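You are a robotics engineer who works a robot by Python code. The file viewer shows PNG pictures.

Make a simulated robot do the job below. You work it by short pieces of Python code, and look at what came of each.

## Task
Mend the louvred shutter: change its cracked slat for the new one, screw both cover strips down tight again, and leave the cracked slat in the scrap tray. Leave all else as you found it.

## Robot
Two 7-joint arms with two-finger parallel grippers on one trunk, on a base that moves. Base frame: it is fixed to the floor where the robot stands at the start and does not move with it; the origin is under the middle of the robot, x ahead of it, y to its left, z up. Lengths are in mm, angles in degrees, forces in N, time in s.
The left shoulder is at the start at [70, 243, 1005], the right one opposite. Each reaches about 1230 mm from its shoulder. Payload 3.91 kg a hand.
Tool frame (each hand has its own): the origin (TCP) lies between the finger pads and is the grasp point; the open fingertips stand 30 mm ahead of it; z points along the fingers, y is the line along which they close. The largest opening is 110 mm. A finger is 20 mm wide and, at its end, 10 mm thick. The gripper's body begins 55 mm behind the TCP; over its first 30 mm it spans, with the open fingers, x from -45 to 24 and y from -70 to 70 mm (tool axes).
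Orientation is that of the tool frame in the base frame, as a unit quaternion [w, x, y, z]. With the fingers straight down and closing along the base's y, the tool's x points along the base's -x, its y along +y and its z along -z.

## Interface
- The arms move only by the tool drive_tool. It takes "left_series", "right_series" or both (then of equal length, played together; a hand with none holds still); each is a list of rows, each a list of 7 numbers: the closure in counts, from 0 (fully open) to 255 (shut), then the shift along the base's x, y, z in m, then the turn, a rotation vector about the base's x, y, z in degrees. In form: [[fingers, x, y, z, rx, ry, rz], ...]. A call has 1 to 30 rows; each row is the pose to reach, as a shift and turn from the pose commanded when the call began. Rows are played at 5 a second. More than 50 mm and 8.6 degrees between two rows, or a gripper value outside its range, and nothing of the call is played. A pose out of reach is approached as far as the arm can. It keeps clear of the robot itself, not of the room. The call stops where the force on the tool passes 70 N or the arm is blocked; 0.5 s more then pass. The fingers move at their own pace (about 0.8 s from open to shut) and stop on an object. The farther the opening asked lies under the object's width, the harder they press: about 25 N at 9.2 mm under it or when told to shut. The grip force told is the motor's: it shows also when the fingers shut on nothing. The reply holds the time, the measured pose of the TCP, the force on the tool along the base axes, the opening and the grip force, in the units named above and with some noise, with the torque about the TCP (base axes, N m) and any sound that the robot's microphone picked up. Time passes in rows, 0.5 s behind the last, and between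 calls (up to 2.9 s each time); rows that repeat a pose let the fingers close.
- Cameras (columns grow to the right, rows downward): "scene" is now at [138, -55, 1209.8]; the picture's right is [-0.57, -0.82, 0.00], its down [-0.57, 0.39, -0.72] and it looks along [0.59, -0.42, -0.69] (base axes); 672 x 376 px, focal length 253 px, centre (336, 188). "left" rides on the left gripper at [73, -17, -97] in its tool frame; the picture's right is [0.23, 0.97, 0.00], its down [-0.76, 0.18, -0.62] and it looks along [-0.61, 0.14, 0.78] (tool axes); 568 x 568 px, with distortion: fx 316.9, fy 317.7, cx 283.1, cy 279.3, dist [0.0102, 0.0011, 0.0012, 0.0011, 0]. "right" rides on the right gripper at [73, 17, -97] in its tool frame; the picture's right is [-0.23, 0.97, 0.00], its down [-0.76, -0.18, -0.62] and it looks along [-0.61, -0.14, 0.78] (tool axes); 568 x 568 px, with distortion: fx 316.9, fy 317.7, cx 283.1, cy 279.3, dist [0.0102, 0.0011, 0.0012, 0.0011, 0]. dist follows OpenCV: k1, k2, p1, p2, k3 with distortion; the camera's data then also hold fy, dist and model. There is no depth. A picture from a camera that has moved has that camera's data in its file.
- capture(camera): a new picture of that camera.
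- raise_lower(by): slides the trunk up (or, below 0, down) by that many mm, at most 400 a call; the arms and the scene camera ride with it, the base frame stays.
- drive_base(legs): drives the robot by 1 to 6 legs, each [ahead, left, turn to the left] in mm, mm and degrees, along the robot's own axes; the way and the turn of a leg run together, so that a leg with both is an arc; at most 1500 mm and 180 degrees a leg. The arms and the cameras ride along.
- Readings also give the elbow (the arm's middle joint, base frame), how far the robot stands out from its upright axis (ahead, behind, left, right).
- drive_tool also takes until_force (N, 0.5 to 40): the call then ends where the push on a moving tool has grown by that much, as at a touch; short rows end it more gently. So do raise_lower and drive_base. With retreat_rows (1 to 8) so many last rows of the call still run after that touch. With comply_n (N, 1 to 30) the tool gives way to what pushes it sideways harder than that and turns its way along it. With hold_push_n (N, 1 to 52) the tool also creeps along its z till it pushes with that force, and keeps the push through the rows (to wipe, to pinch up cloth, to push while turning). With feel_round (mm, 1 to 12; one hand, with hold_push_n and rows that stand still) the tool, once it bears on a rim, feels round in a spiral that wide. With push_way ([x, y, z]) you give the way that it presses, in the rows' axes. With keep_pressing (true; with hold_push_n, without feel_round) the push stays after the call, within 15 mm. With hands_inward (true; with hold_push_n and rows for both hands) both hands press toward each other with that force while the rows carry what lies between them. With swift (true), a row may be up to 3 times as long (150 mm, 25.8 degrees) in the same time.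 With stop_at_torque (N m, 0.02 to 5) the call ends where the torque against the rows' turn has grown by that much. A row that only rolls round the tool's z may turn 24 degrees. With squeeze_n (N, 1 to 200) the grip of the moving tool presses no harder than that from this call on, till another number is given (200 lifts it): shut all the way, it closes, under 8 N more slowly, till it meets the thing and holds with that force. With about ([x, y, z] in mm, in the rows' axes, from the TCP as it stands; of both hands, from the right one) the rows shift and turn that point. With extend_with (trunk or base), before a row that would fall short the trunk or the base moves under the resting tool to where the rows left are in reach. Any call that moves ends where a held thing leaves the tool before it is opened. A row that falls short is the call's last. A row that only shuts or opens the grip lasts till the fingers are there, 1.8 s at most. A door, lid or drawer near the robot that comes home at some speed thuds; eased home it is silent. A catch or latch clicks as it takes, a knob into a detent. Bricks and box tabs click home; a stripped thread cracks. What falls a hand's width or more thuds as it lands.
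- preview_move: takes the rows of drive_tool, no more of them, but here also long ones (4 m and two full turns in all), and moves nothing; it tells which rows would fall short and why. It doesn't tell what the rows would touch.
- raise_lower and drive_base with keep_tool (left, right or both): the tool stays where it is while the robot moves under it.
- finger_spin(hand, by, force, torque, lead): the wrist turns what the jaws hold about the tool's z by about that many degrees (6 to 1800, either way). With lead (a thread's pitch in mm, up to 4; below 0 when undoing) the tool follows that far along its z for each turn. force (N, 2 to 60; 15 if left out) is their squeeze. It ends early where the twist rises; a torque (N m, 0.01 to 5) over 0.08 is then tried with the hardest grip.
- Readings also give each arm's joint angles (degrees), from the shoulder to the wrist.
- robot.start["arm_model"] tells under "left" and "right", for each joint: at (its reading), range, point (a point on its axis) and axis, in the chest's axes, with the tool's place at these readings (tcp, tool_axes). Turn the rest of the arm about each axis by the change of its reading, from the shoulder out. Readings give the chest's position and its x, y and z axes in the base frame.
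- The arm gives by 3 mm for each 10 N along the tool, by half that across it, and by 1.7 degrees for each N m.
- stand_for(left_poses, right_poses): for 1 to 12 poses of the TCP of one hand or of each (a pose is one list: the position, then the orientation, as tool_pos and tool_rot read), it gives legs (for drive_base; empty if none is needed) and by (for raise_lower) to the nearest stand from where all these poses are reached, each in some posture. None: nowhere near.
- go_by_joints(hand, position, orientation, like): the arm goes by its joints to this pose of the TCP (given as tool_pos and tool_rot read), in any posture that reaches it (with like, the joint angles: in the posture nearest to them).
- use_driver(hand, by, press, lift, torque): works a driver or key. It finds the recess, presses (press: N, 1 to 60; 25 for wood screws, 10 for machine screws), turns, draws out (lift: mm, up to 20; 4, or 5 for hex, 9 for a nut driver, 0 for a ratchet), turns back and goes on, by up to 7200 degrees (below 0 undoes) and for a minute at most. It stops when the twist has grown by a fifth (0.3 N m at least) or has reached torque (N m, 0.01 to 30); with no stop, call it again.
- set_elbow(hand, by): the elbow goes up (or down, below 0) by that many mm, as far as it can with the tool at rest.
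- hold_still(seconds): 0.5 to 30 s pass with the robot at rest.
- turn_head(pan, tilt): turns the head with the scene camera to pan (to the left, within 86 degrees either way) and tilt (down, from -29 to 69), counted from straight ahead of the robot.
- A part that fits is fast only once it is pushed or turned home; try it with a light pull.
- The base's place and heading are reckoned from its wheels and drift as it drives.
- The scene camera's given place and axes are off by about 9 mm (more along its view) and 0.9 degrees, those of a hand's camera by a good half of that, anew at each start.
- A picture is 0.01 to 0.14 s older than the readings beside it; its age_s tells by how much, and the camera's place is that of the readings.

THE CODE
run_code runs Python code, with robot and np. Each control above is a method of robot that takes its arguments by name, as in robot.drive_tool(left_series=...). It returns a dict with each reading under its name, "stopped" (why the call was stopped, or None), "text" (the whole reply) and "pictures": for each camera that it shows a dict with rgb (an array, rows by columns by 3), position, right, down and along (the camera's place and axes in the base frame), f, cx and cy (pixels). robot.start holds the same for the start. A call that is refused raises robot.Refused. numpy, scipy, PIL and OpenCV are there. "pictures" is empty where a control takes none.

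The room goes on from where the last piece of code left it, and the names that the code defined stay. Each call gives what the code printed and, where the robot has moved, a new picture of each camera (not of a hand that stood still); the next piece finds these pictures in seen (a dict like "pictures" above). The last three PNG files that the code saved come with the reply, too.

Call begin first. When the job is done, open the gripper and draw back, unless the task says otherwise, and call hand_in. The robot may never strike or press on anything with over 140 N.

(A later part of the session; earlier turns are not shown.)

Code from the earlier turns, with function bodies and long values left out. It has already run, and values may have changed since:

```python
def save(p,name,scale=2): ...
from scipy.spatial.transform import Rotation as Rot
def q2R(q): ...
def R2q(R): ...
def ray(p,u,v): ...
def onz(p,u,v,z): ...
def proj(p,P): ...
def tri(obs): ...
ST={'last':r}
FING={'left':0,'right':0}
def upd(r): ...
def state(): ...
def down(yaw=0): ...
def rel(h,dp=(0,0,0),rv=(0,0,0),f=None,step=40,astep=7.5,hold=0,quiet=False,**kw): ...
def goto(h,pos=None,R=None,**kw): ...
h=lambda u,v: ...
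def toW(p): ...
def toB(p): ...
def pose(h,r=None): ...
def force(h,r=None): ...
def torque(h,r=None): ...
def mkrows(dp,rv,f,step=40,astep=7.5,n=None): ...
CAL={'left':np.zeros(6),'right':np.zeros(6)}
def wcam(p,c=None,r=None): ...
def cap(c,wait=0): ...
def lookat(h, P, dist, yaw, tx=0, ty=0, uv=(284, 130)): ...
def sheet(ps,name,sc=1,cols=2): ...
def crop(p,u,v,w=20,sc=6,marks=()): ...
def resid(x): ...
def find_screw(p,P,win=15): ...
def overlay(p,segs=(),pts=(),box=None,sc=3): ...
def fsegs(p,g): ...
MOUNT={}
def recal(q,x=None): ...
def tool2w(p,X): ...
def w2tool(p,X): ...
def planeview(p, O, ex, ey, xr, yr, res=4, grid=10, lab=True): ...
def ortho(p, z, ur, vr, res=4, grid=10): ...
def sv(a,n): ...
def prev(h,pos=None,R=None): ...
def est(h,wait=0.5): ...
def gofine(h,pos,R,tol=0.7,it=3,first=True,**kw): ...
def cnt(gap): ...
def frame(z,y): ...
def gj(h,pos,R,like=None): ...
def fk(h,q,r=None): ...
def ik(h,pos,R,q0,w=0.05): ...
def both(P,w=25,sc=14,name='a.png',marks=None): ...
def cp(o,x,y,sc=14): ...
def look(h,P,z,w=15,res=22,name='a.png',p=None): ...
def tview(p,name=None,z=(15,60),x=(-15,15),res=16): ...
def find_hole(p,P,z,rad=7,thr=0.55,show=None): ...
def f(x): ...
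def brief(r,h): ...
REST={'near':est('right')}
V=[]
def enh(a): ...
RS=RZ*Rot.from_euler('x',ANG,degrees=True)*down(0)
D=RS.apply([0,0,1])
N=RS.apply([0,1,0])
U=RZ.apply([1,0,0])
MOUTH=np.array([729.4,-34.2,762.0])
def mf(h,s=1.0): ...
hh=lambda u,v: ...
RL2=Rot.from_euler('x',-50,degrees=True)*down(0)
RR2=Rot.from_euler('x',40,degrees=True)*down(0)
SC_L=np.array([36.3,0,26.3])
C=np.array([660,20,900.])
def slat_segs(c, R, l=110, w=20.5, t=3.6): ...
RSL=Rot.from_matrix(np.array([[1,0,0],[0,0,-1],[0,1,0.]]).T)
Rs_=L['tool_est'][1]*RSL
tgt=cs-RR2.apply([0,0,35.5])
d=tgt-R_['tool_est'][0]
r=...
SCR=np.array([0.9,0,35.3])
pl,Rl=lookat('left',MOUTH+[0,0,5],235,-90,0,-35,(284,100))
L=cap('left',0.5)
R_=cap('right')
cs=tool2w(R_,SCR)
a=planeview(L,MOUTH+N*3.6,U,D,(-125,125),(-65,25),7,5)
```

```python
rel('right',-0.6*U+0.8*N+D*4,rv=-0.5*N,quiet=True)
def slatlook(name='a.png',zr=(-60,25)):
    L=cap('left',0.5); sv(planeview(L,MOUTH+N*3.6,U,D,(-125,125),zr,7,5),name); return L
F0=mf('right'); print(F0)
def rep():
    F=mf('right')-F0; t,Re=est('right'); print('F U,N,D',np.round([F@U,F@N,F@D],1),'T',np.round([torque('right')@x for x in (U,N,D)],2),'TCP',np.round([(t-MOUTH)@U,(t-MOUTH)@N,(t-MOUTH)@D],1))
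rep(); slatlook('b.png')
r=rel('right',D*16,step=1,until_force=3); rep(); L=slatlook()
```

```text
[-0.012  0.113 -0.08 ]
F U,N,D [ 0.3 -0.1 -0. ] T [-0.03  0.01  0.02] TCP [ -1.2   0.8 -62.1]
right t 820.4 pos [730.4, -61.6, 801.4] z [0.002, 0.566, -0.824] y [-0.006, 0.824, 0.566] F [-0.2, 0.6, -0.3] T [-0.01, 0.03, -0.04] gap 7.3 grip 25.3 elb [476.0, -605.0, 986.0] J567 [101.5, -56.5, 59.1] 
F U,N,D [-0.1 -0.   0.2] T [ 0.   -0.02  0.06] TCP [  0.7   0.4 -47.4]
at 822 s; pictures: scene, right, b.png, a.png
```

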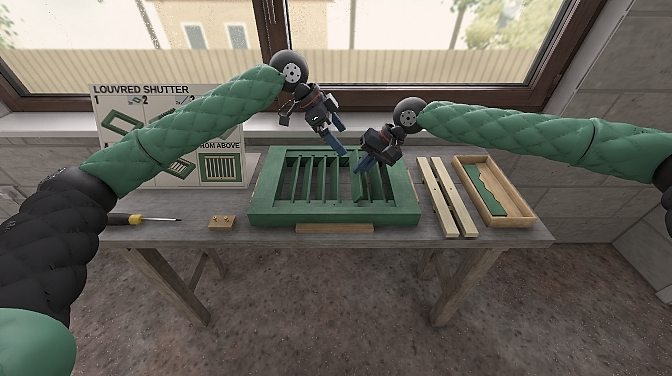

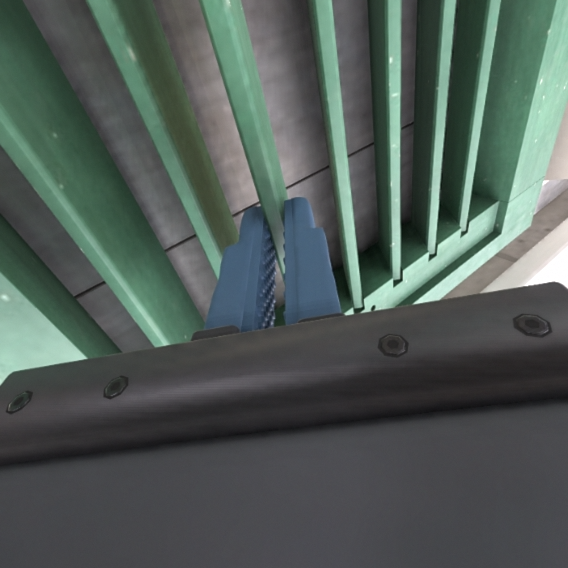

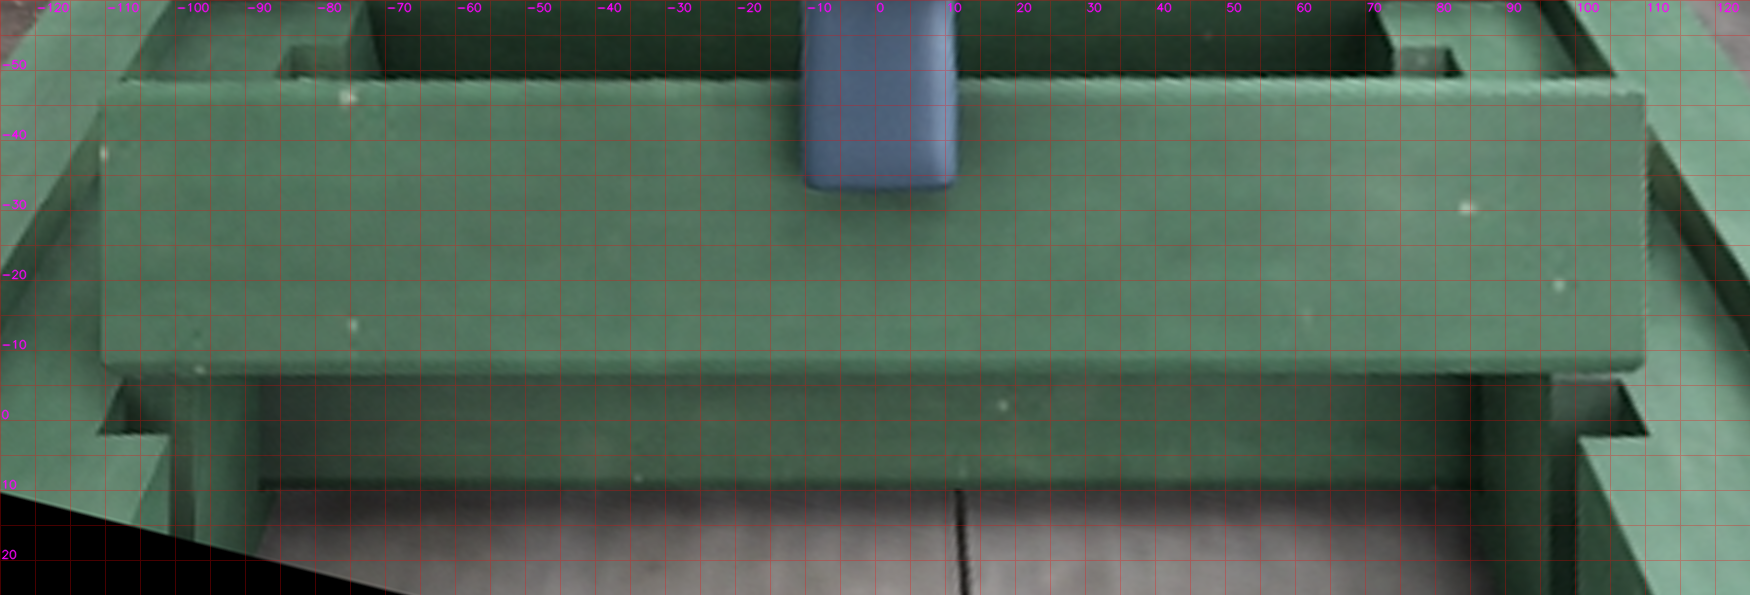

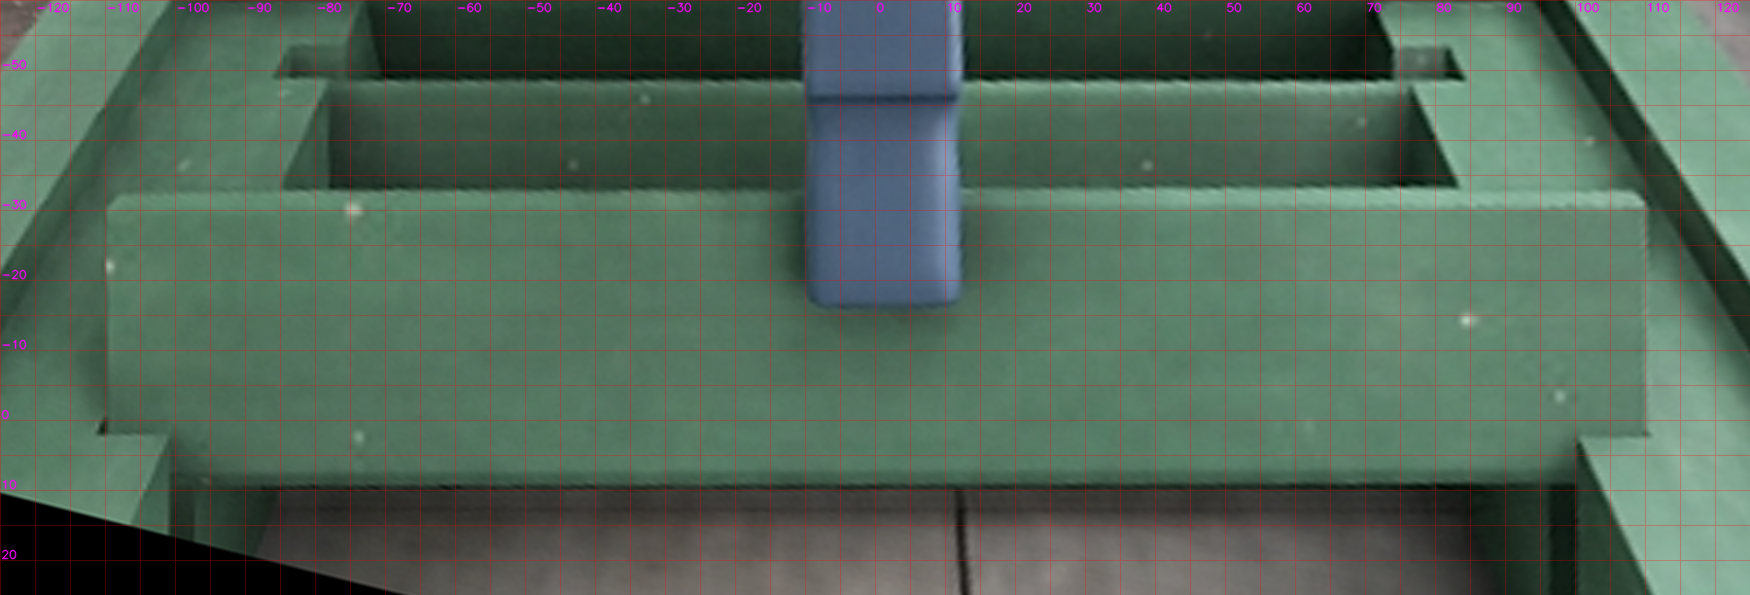

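```python
r=rel('right',D*20,step=1.5,until_force=4); rep()
if not r['stopped']:
    r=rel('right',D*22,step=1,until_force=4); rep()
L=slatlook(zr=(-40,50))
```

```text
right t 825.7 pos [728.7, -48.8, 781.8] z [0.001, 0.566, -0.824] y [-0.009, 0.824, 0.566] F [-0.8, 0.0, 0.1] T [0.06, 0.08, -0.04] gap 7.3 grip 24.9 elb [485.0, -595.0, 985.0] J567 [99.8, -55.0, 59.8] 
F U,N,D [ 0.2  0.2 -0.1] T [-0.03 -0.01  0.04] TCP [ -0.8  -0.2 -24.6]
right t 831.2 pos [729.1, -40.8, 770.4] z [0.001, 0.569, -0.822] y [-0.006, 0.822, 0.569] F [0.9, 0.8, 1.0] T [0.1, 0.09, -0.01] gap 7.3 grip 24.4 elb [486.0, -589.0, 976.0] J567 [98.9, -54.3, 60.1] STOP stopped in row 17 (right hand): the force on the tool change
F U,N,D [-0.3 -0.2 -0.4] T [-0.03  0.02  0.08] TCP [  0.2   0.9 -11. ]
at 833 s; pictures: scene, right, a.png
```

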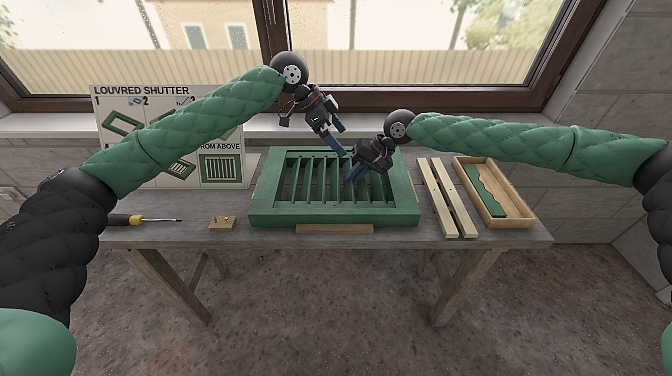

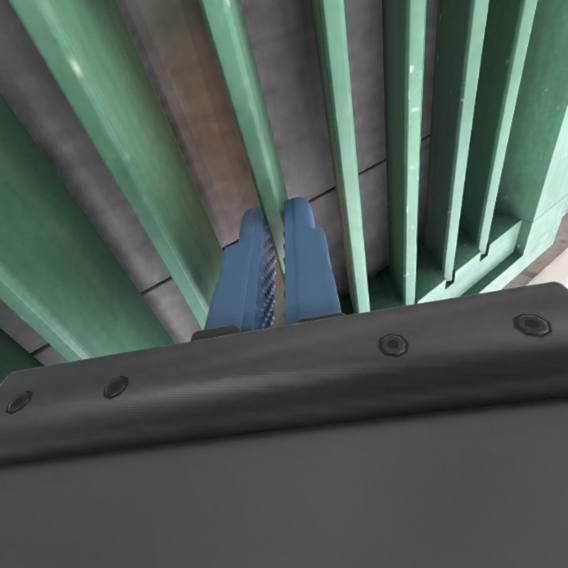

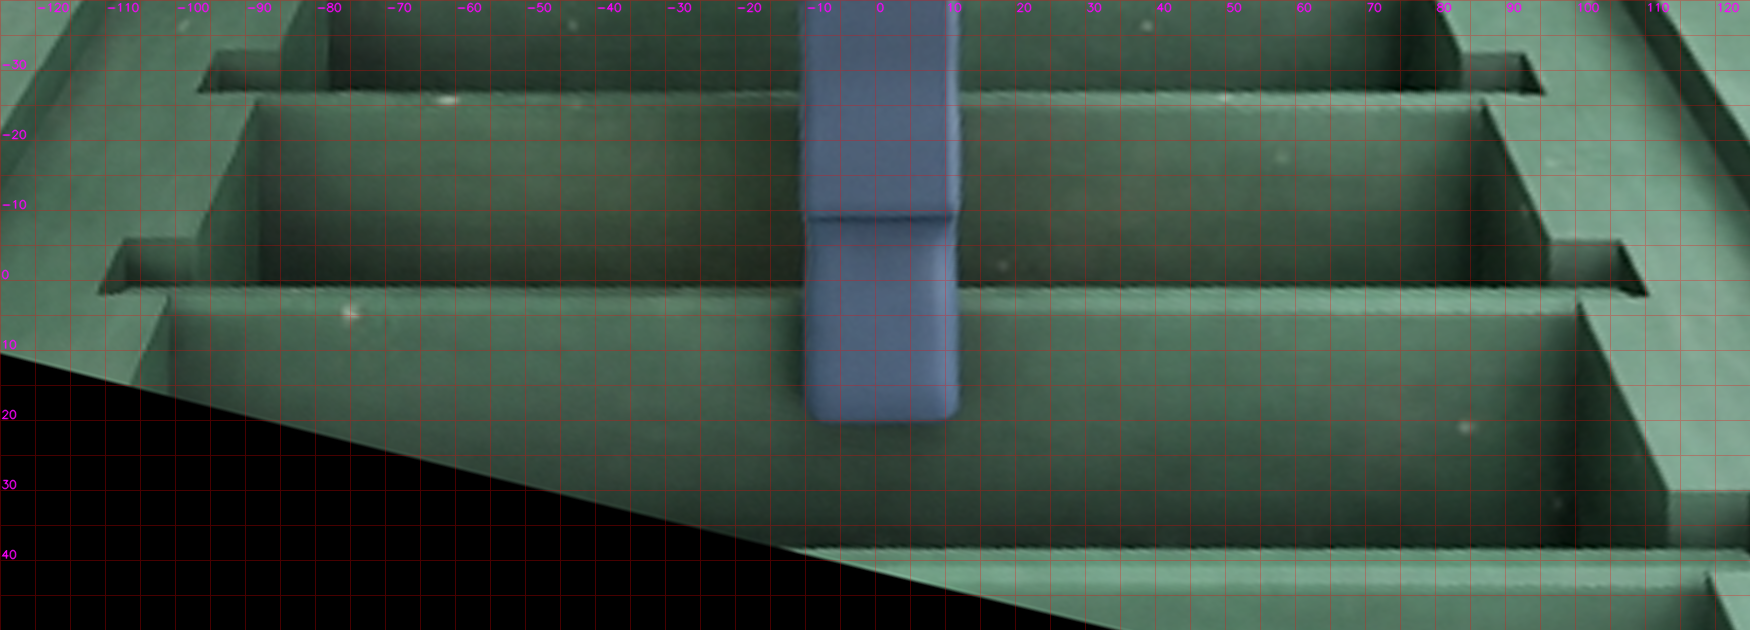

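```python
rel('right',f=cnt(16),hold=3,quiet=True)
rel('right',-D*50,step=8,quiet=True)
goto('left',(640,250,1000),down(-60),quiet=True); goto('left',(560,400,950),down(0))
FING['right']=0
goto('right',(700,-30,900),down(0),quiet=True)
goto('right',(690,20,920),down(0),quiet=True); PA=cap('right',0.5)
goto('right',(880,20,920),down(0),quiet=True); PB=cap('right',0.5)
sv(np.vstack([enh(ortho(PB,762,(815,875),(-160,200),5,5)),enh(ortho(PA,762,(585,645),(-160,200),5,5)),enh(ortho(PB,770,(815,875),(-160,200),5,5)),enh(ortho(PA,770,(585,645),(-160,200),5,5))]),'a.png')
```

```text
left t 841.1 pos [557.8, 398.9, 949.5] z [-0.006, -0.003, -1.0] y [-0.006, 1.0, -0.003] F [0.2, 0.7, 0.4] T [0.01, 0.04, 0.0] gap 109.5 grip 0.0 elb [233.0, 762.0, 1013.0] J567 [98.8, -104.5, 53.8]
at 846 s; pictures: scene, right, left, a.png
```

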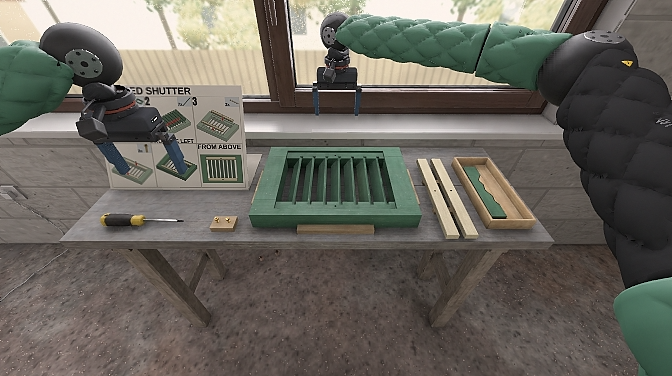

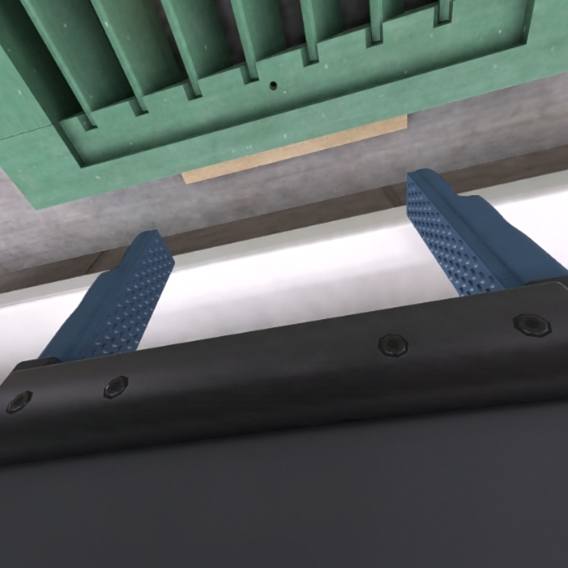

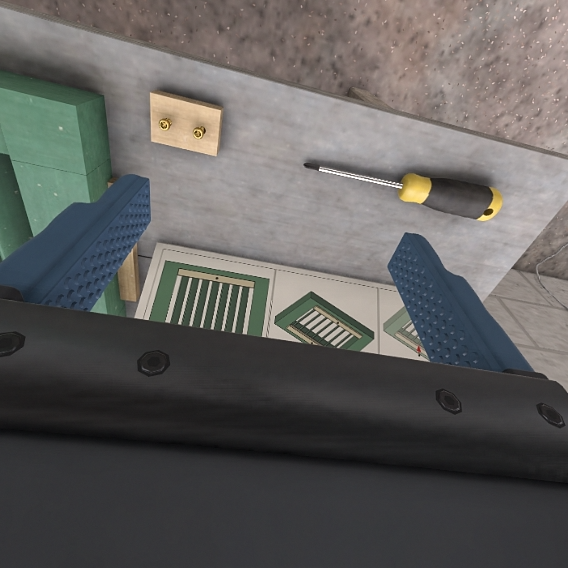

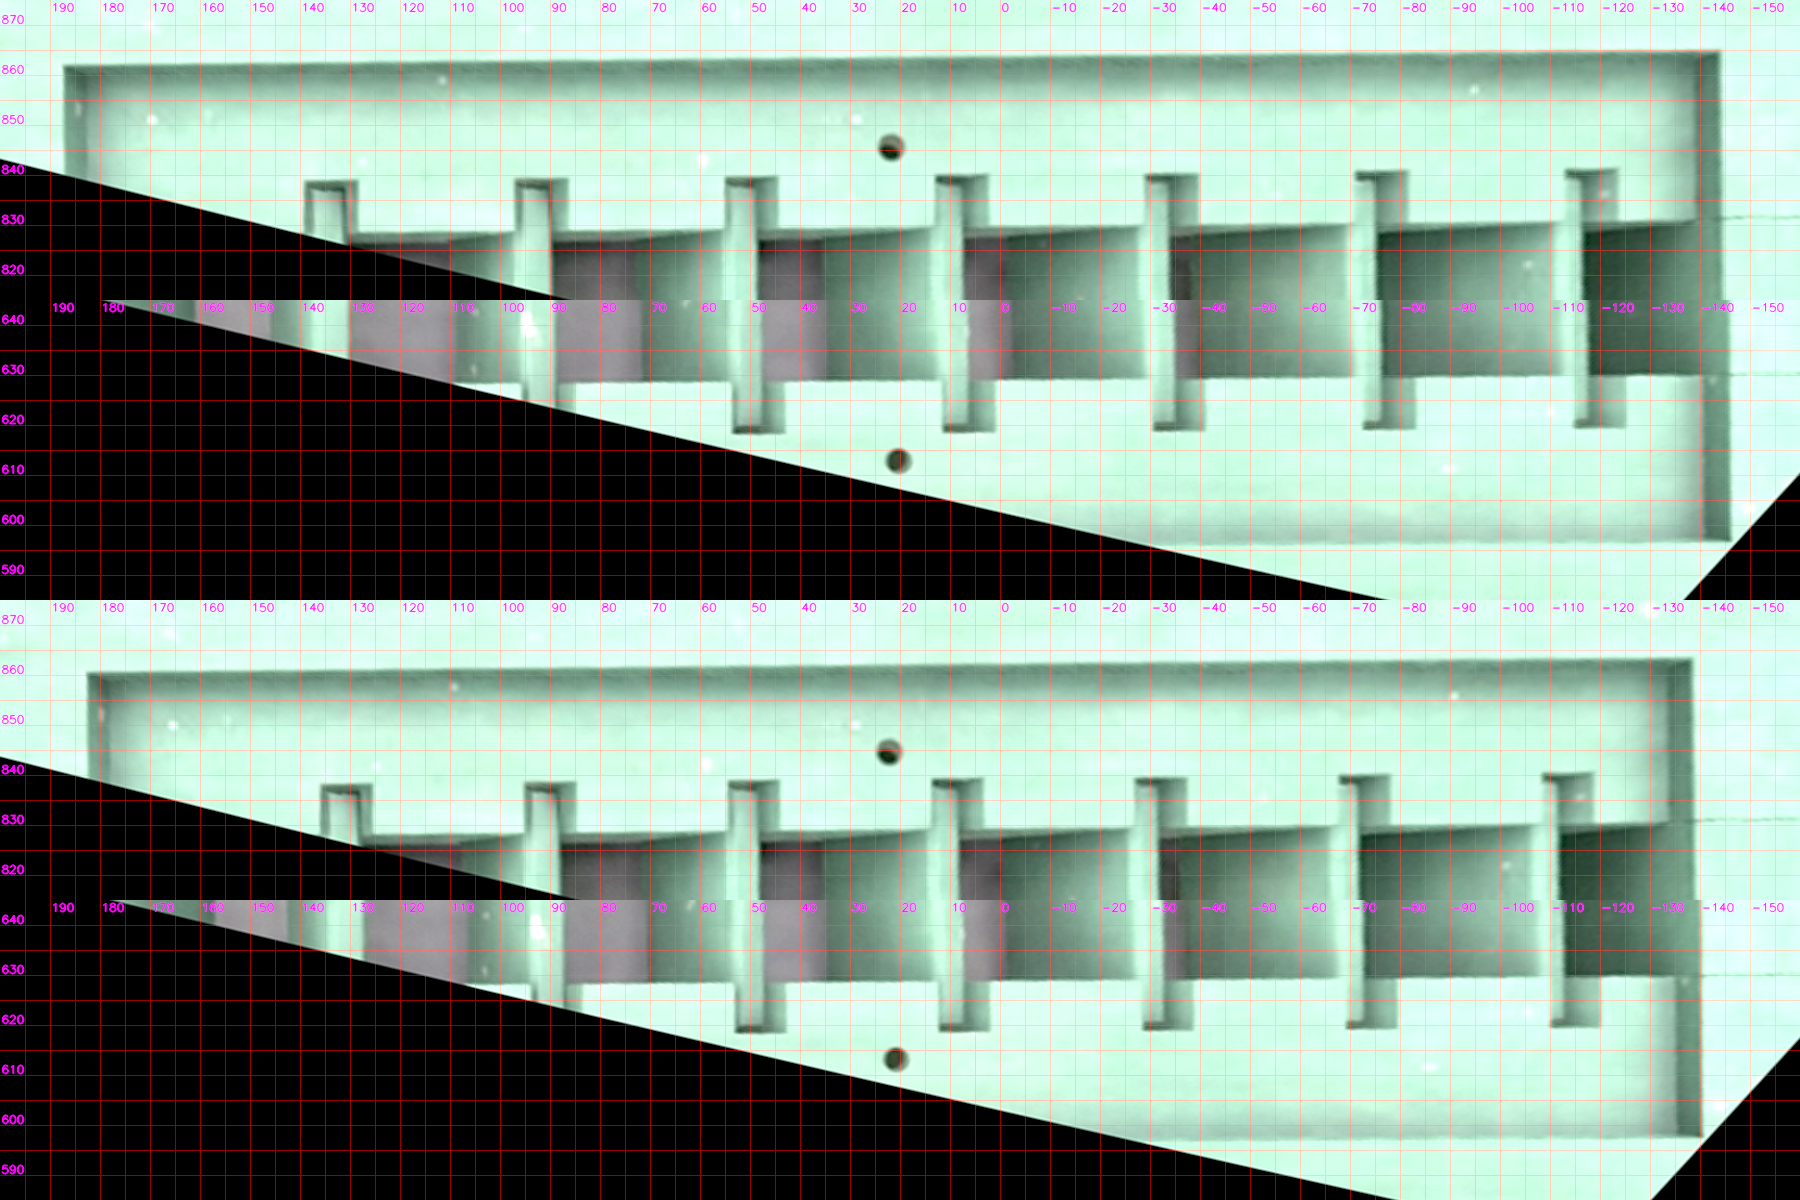

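```python
PN=np.array([612.7,20.6,762.]); PF=np.array([845.0,22.2,762.])
print(find_hole(PA,PN,762,5),find_hole(PB,PF,762,5),find_hole(V[0],PN,762,5),find_hole(V[1],PF,762,5))
def pick_strip(k):
    FING['right']=cnt(38)
    t0,R0=REST[k]
    goto('right',t0+[0,0,110],down(0.4),quiet=True)
    p=gofine('right',t0+[0,0,28],down(0.4),it=2)
    H,dia=find_hole(p,t0,748); print('hole',H,dia,w2tool(p,H))
    d=H-p['tool_est'][0]
    rel('right',(d[0],d[1],0),quiet=True)
    r=rel('right',(0,0,770-p['tool_est'][0][2]),step=2.5,until_force=3)
    if r['stopped']: return
    r=rel('right',f=255,hold=4)
    p=cap('right',0.5); H,dia=find_hole(p,p['tool_est'][0],748); print('in hand',w2tool(p,H),dia,force('right'))
    rel('right',(0,0,15),step=3,quiet=True); rel('right',(0,0,90),step=20,quiet=True)
    return w2tool(p,H)
HT=pick_strip('far')
```

```text
(array([612.843,  20.408, 762.   ]), 5.062398147583008) (array([845.497,  21.877, 762.   ]), 5.356304550170899) (array([613.082,  20.852, 762.   ]), 5.316186904907227) (array([844.75,  22.65, 762.  ]), 5.457125473022461)
right at [687.3, -271.7, 797.5] err [0.7, 0.1, 0.9] [0.21, 0.0, 0.05] F [1.0, -0.7, 0.4] gap 38.6
hole [ 688.163 -270.945  748.   ] 5.750227355957032 [-0.9    0.961 49.456]
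right t 854.4 pos [687.5, -271.2, 768.9] z [0.001, -0.004, -1.0] y [-0.006, 1.0, -0.004] F [0.7, 0.8, 0.1] T [0.0, -0.01, 0.01] gap 38.6 grip 0.0 elb [397.0, -676.0, 1040.0] J567 [87.7, -81.4, 58.8] 
right t 856.0 pos [688.1, -270.3, 769.4] z [-0.003, -0.005, -1.0] y [0.004, 1.0, -0.005] F [-0.2, -0.2, 1.1] T [0.03, -0.01, 0.02] gap 30.8 grip 25.7 elb [396.0, -676.0, 1042.0] J567 [87.7, -81.4, 59.3] 
in hand [-0.637 -0.344 20.894] 5.767765808105469 [0.265 0.424 0.   ]
at 859 s; pictures: scene, right
```

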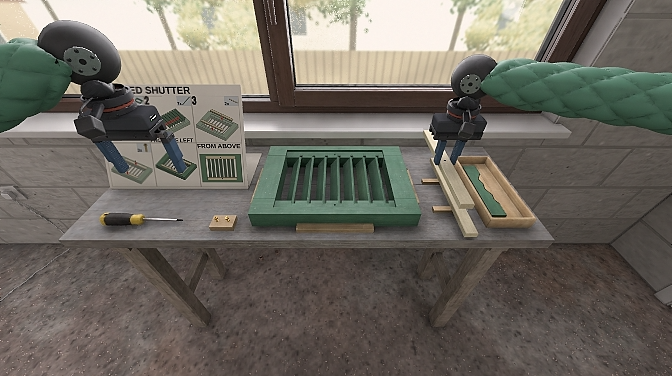

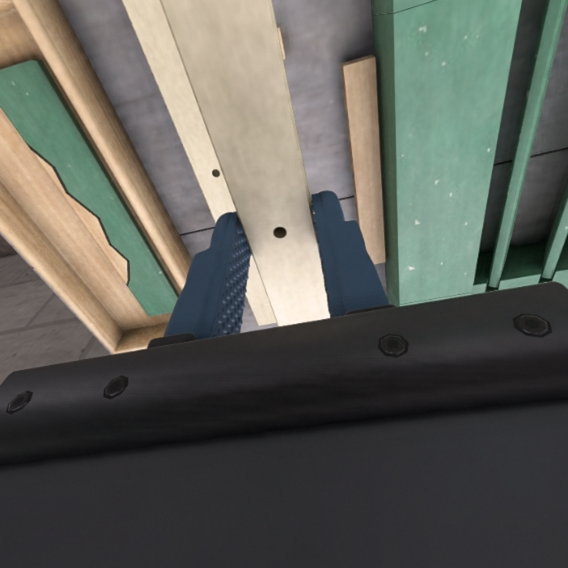

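```python
RT=down(90.4)
goto('right',(760,-100,880),down(45),step=25,astep=5,quiet=True)
goto('right',(845,22,870),RT,step=25,astep=5,quiet=True)
p=gofine('right',PF+[0,0,16+12]-RT.apply(HT),RT,it=3)
print('hole at',tool2w(p,HT))
pl,Rl=lookat('left',(845,182,772),250,0,0,-20,(284,170)); print(pl)
goto('left',(620,230,950),down(0),quiet=True); goto('left',pl,Rl)
L=cap('left',0.5); R_=cap('right')
sv(np.vstack([planeview(L,(829,0,0),(0,1,0),(0,0,1),(200,110),(800,750),14,2),ortho(L,790,(815,875),(110,200),14,2)]),'a.png')
sv(ortho(R_,770,(815,885),(-60,130),8,5),'b.png')
```

```text
right at [844.7, 22.0, 811.0] err [-0.0, -0.4, -0.1] [0.14, -0.01, 0.09] F [0.0, 0.4, -1.7] gap 30.8
hole at [845.     22.546 790.116]
[788.873 179.775 898.685]
left t 870.5 pos [787.1, 178.9, 899.1] z [0.346, 0.004, -0.938] y [-0.001, 1.0, 0.004] F [-0.6, -0.2, -0.2] T [-0.01, -0.04, -0.02] gap 109.5 grip 0.0 elb [473.0, 605.0, 989.0] J567 [70.0, -92.5, 63.4]
at 871 s; pictures: scene, right, left, a.png, b.png
```

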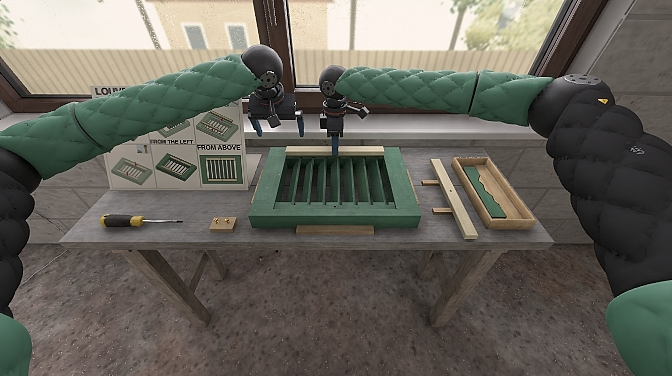

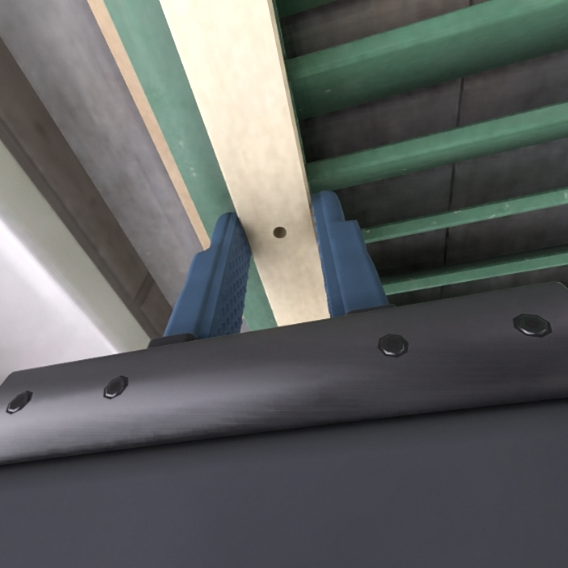

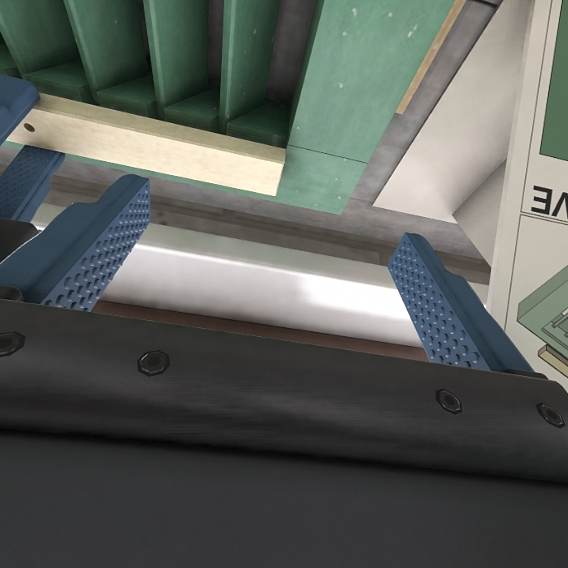

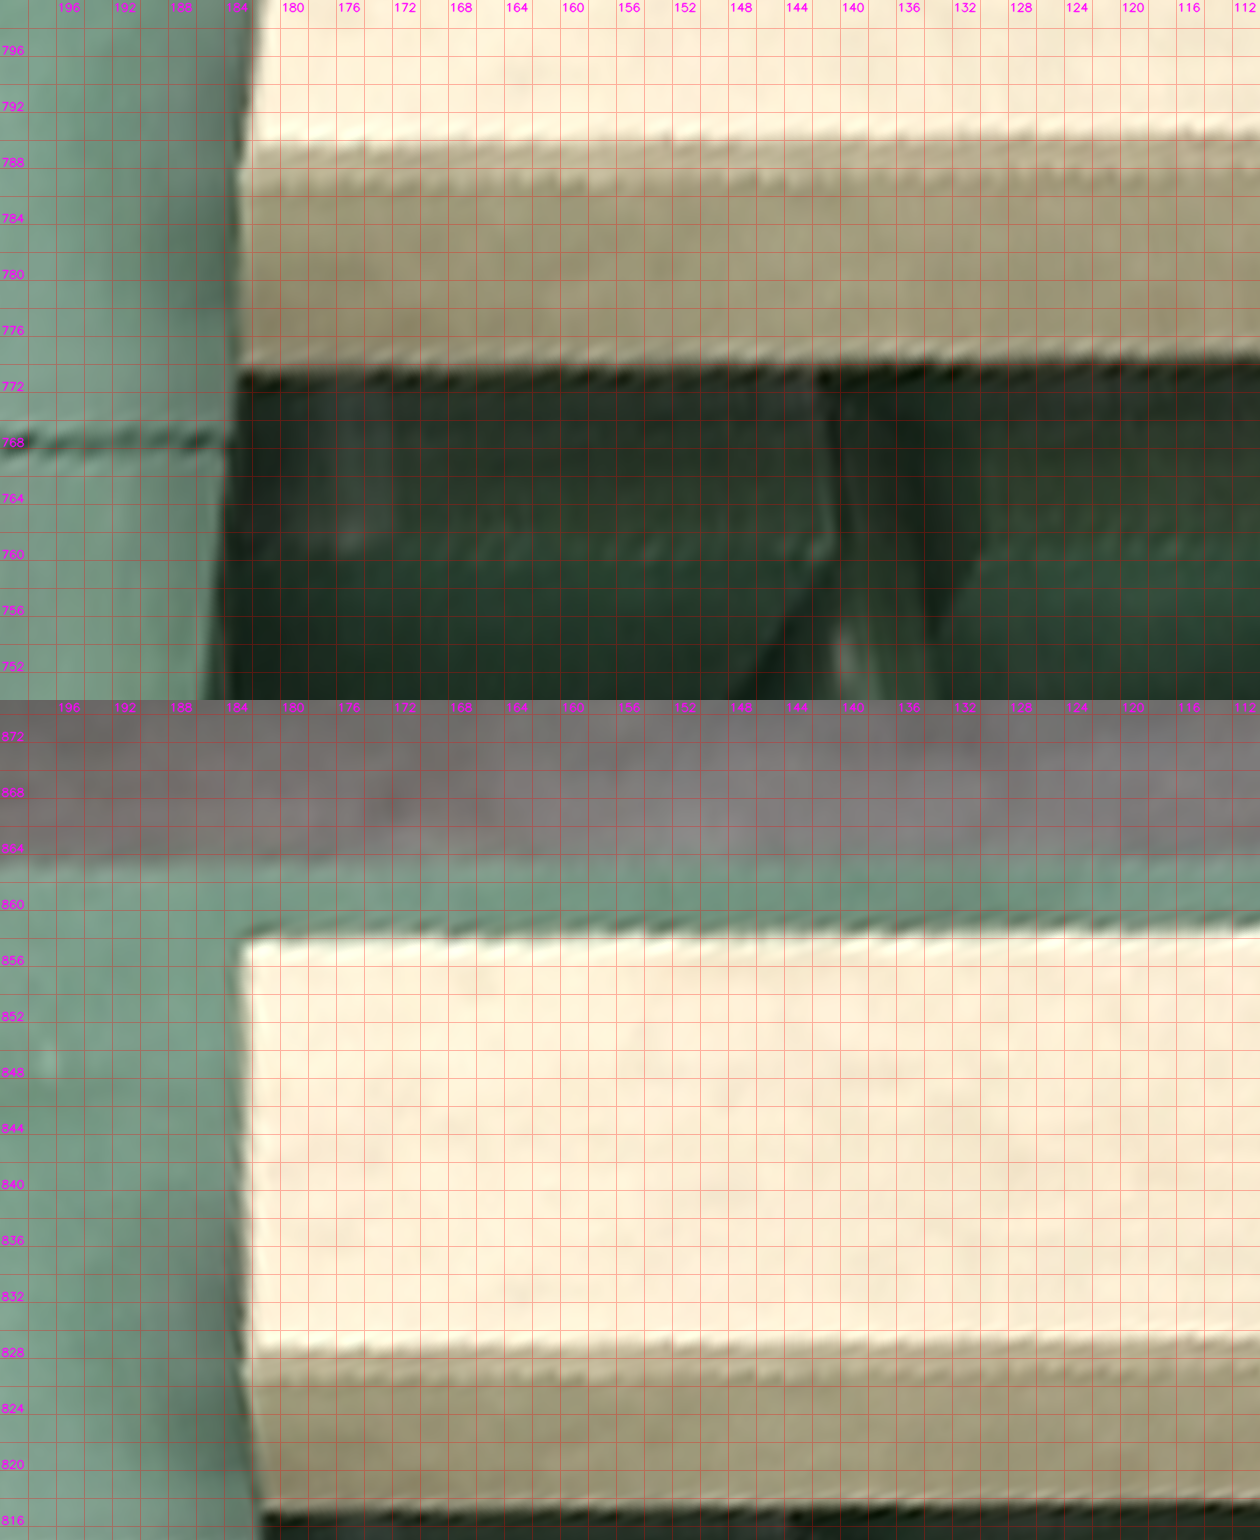

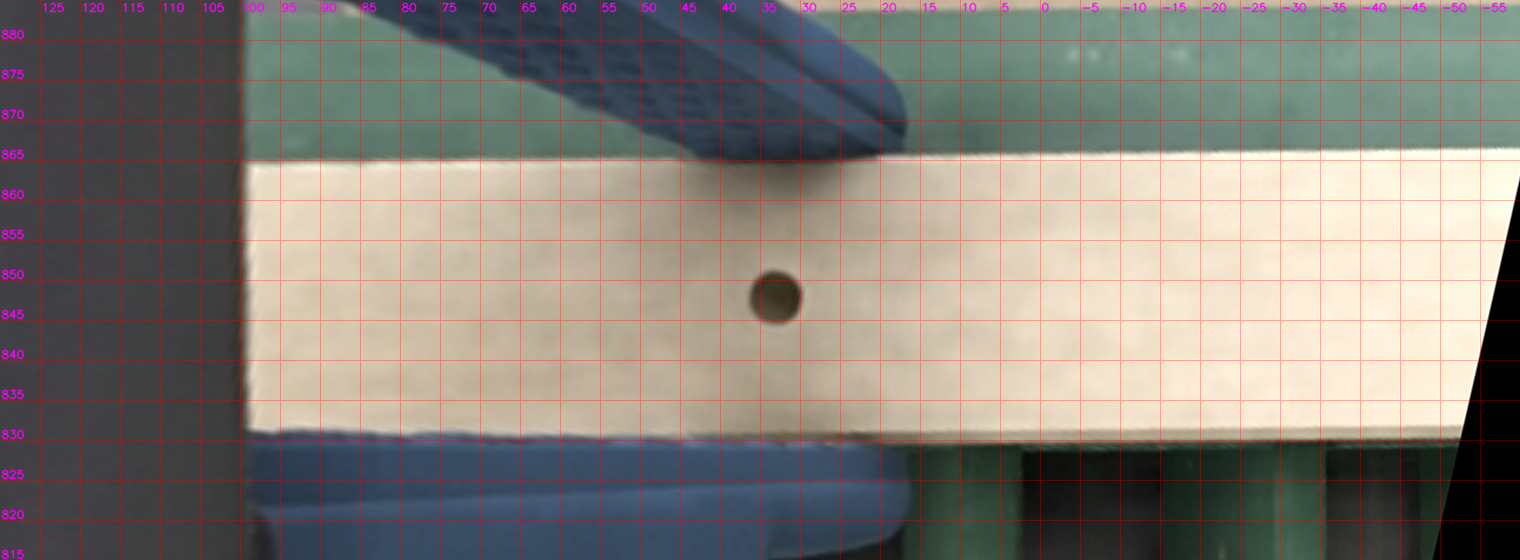

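```python
rel('right',(-0.1,-0.3,0),quiet=True)
r=rel('right',(0,0,-16),step=1,until_force=3)
L=cap('left',0.5); R_=cap('right'); print('hole at',tool2w(R_,HT))
sv(planeview(L,(829,0,0),(0,1,0),(0,0,1),(200,0),(800,750),8,2),'a.png')
```

```text
right t 873.8 pos [843.7, 22.6, 803.0] z [0.0, 0.0, -1.0] y [-1.0, -0.006, 0.0] F [0.6, 1.3, -1.3] T [0.05, 0.01, -0.02] gap 30.8 grip 24.8 elb [589.0, -415.0, 1046.0] J567 [91.8, -84.3, -25.4] STOP stopped in row 9 (right hand): the force on the tool changed
hole at [843.517  23.434 781.874]
at 874 s; pictures: scene, right, a.png
```

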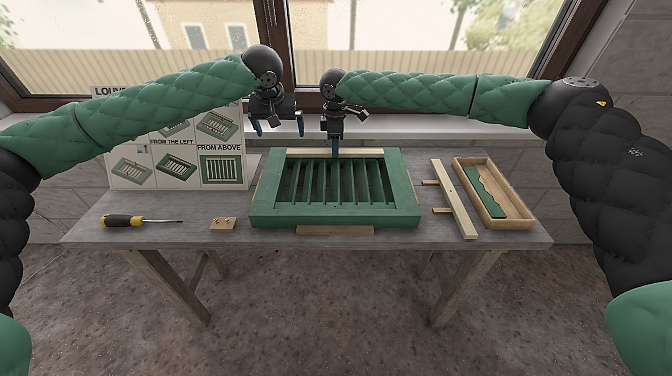

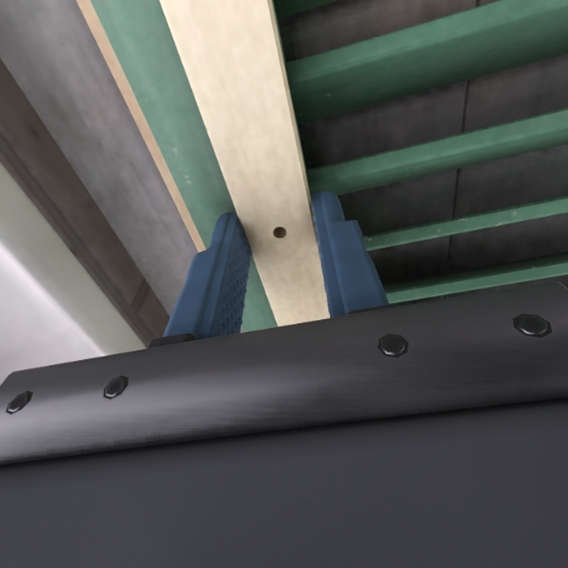

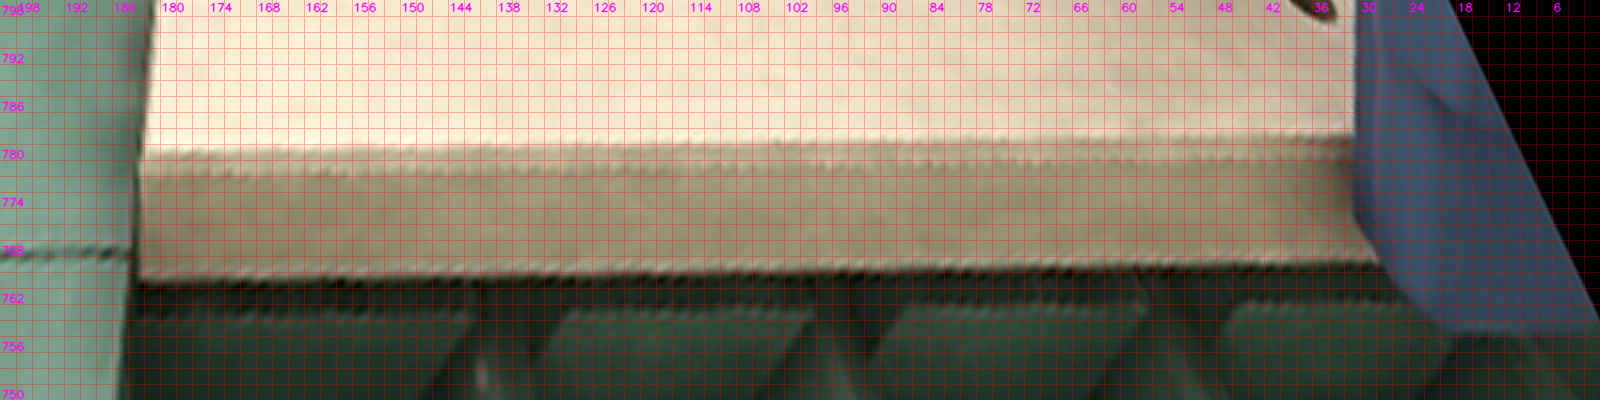

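```python
print(mf('right',1.5),np.mean([torque('right',state()) for i in range(5)],0))
rel('right',(0,0.5,0.5),quiet=True)
r=rel('right',(0,0,-7),step=0.7,until_force=4)
print(mf('right',1.5),np.mean([torque('right',state()) for i in range(5)],0))
L=cap('left',0.5); R_=cap('right'); print('hole at',tool2w(R_,HT))
sv(planeview(L,(829,0,0),(0,1,0),(0,0,1),(200,0),(800,750),8,2),'a.png')
```

```text
[-0.05   0.935 -0.98 ] [ 0.048 -0.007 -0.05 ]
right t 880.9 pos [844.7, 21.8, 800.5] z [0.001, -0.003, -1.0] y [-1.0, -0.006, -0.001] F [-0.3, -1.1, -1.1] T [0.02, -0.02, 0.01] gap 30.8 grip 24.7 elb [588.0, -413.0, 1047.0] J567 [91.6, -84.3, -25.5] STOP stopped in row 8 (right hand): the force on the tool changed
[ 0.073  0.007 -0.95 ] [ 0.011 -0.002 -0.006]
hole at [844.728  22.634 779.492]
at 885 s; pictures: scene, a.png
```

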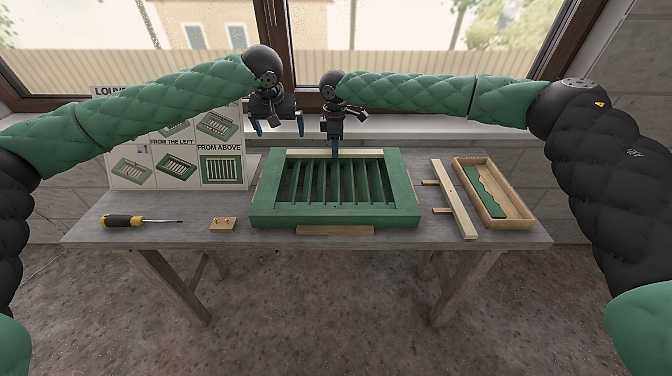

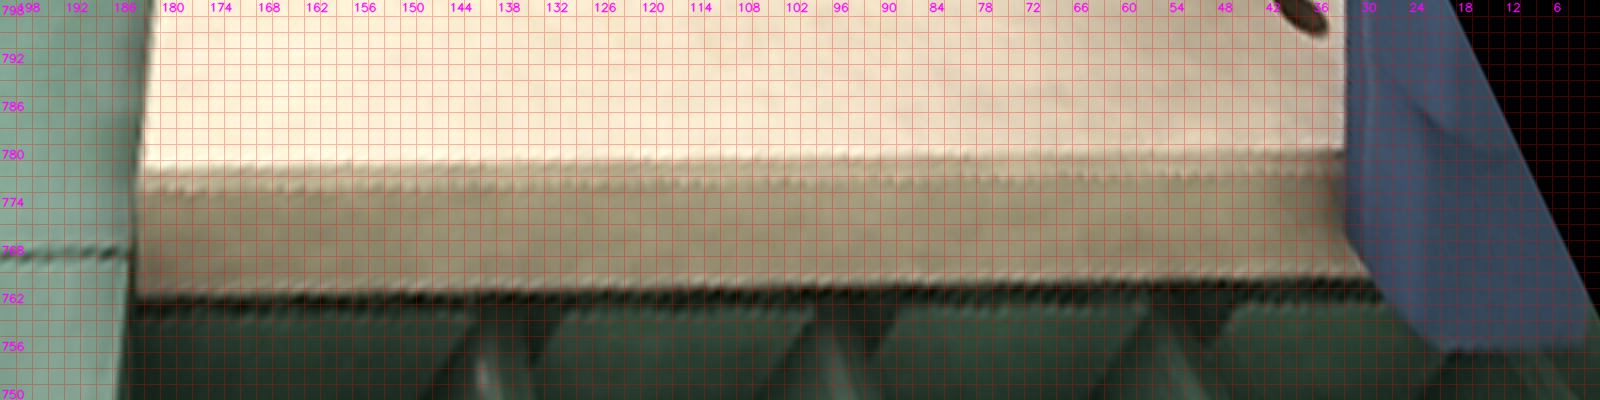

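```python
rel('right',f=cnt(36),hold=4,quiet=True)
rel('right',(0,0,25),step=6,quiet=True)
L=cap('left',0.5); sv(planeview(L,(829,0,0),(0,1,0),(0,0,1),(200,0),(800,750),8,2),'a.png')
goto('left',(600,300,950),down(0),quiet=True)
def peer(h,P,yaw,zt=778,name='b.png'):
    # camera straight above P, tool tilted 12 deg so the hole is inside the picture
    R=Rot.from_euler('z',yaw,degrees=True)*Rot.from_euler('y',12,degrees=True)*q2R([0,0,1,0])
    mp=MOUNT[h][0]+MOUNT[h][1].apply(CAL[h][:3])
    tgt=np.array([P[0],P[1],zt+165.])-R.apply(mp)
    p=gofine(h,tgt,R,it=2); print('cam',p['position'])
    a=ortho(p,zt,(P[0]-7,P[0]+7),(P[1]-7,P[1]+7),50,0).astype(np.float32)
    b=np.clip(a/max(np.percentile(a[250:450,250:450],95),1),0,1)**0.8*255
    sv(np.hstack([a,b]).astype(np.uint8),name); print(find_hole(p,P,zt)); return p
p=peer('right',PF,90.4)
```

```text
right at [860.8, 66.0, 832.9] err [0.5, 0.8, 0.0] [-0.12, -0.26, -0.1] F [0.6, 0.2, 0.5] gap 35.9
cam [845.036  21.176 942.963]
(array([845.031,  23.14 , 778.   ]), 5.560267639160156)
at 893 s; pictures: scene, right, left, a.png, b.png
```

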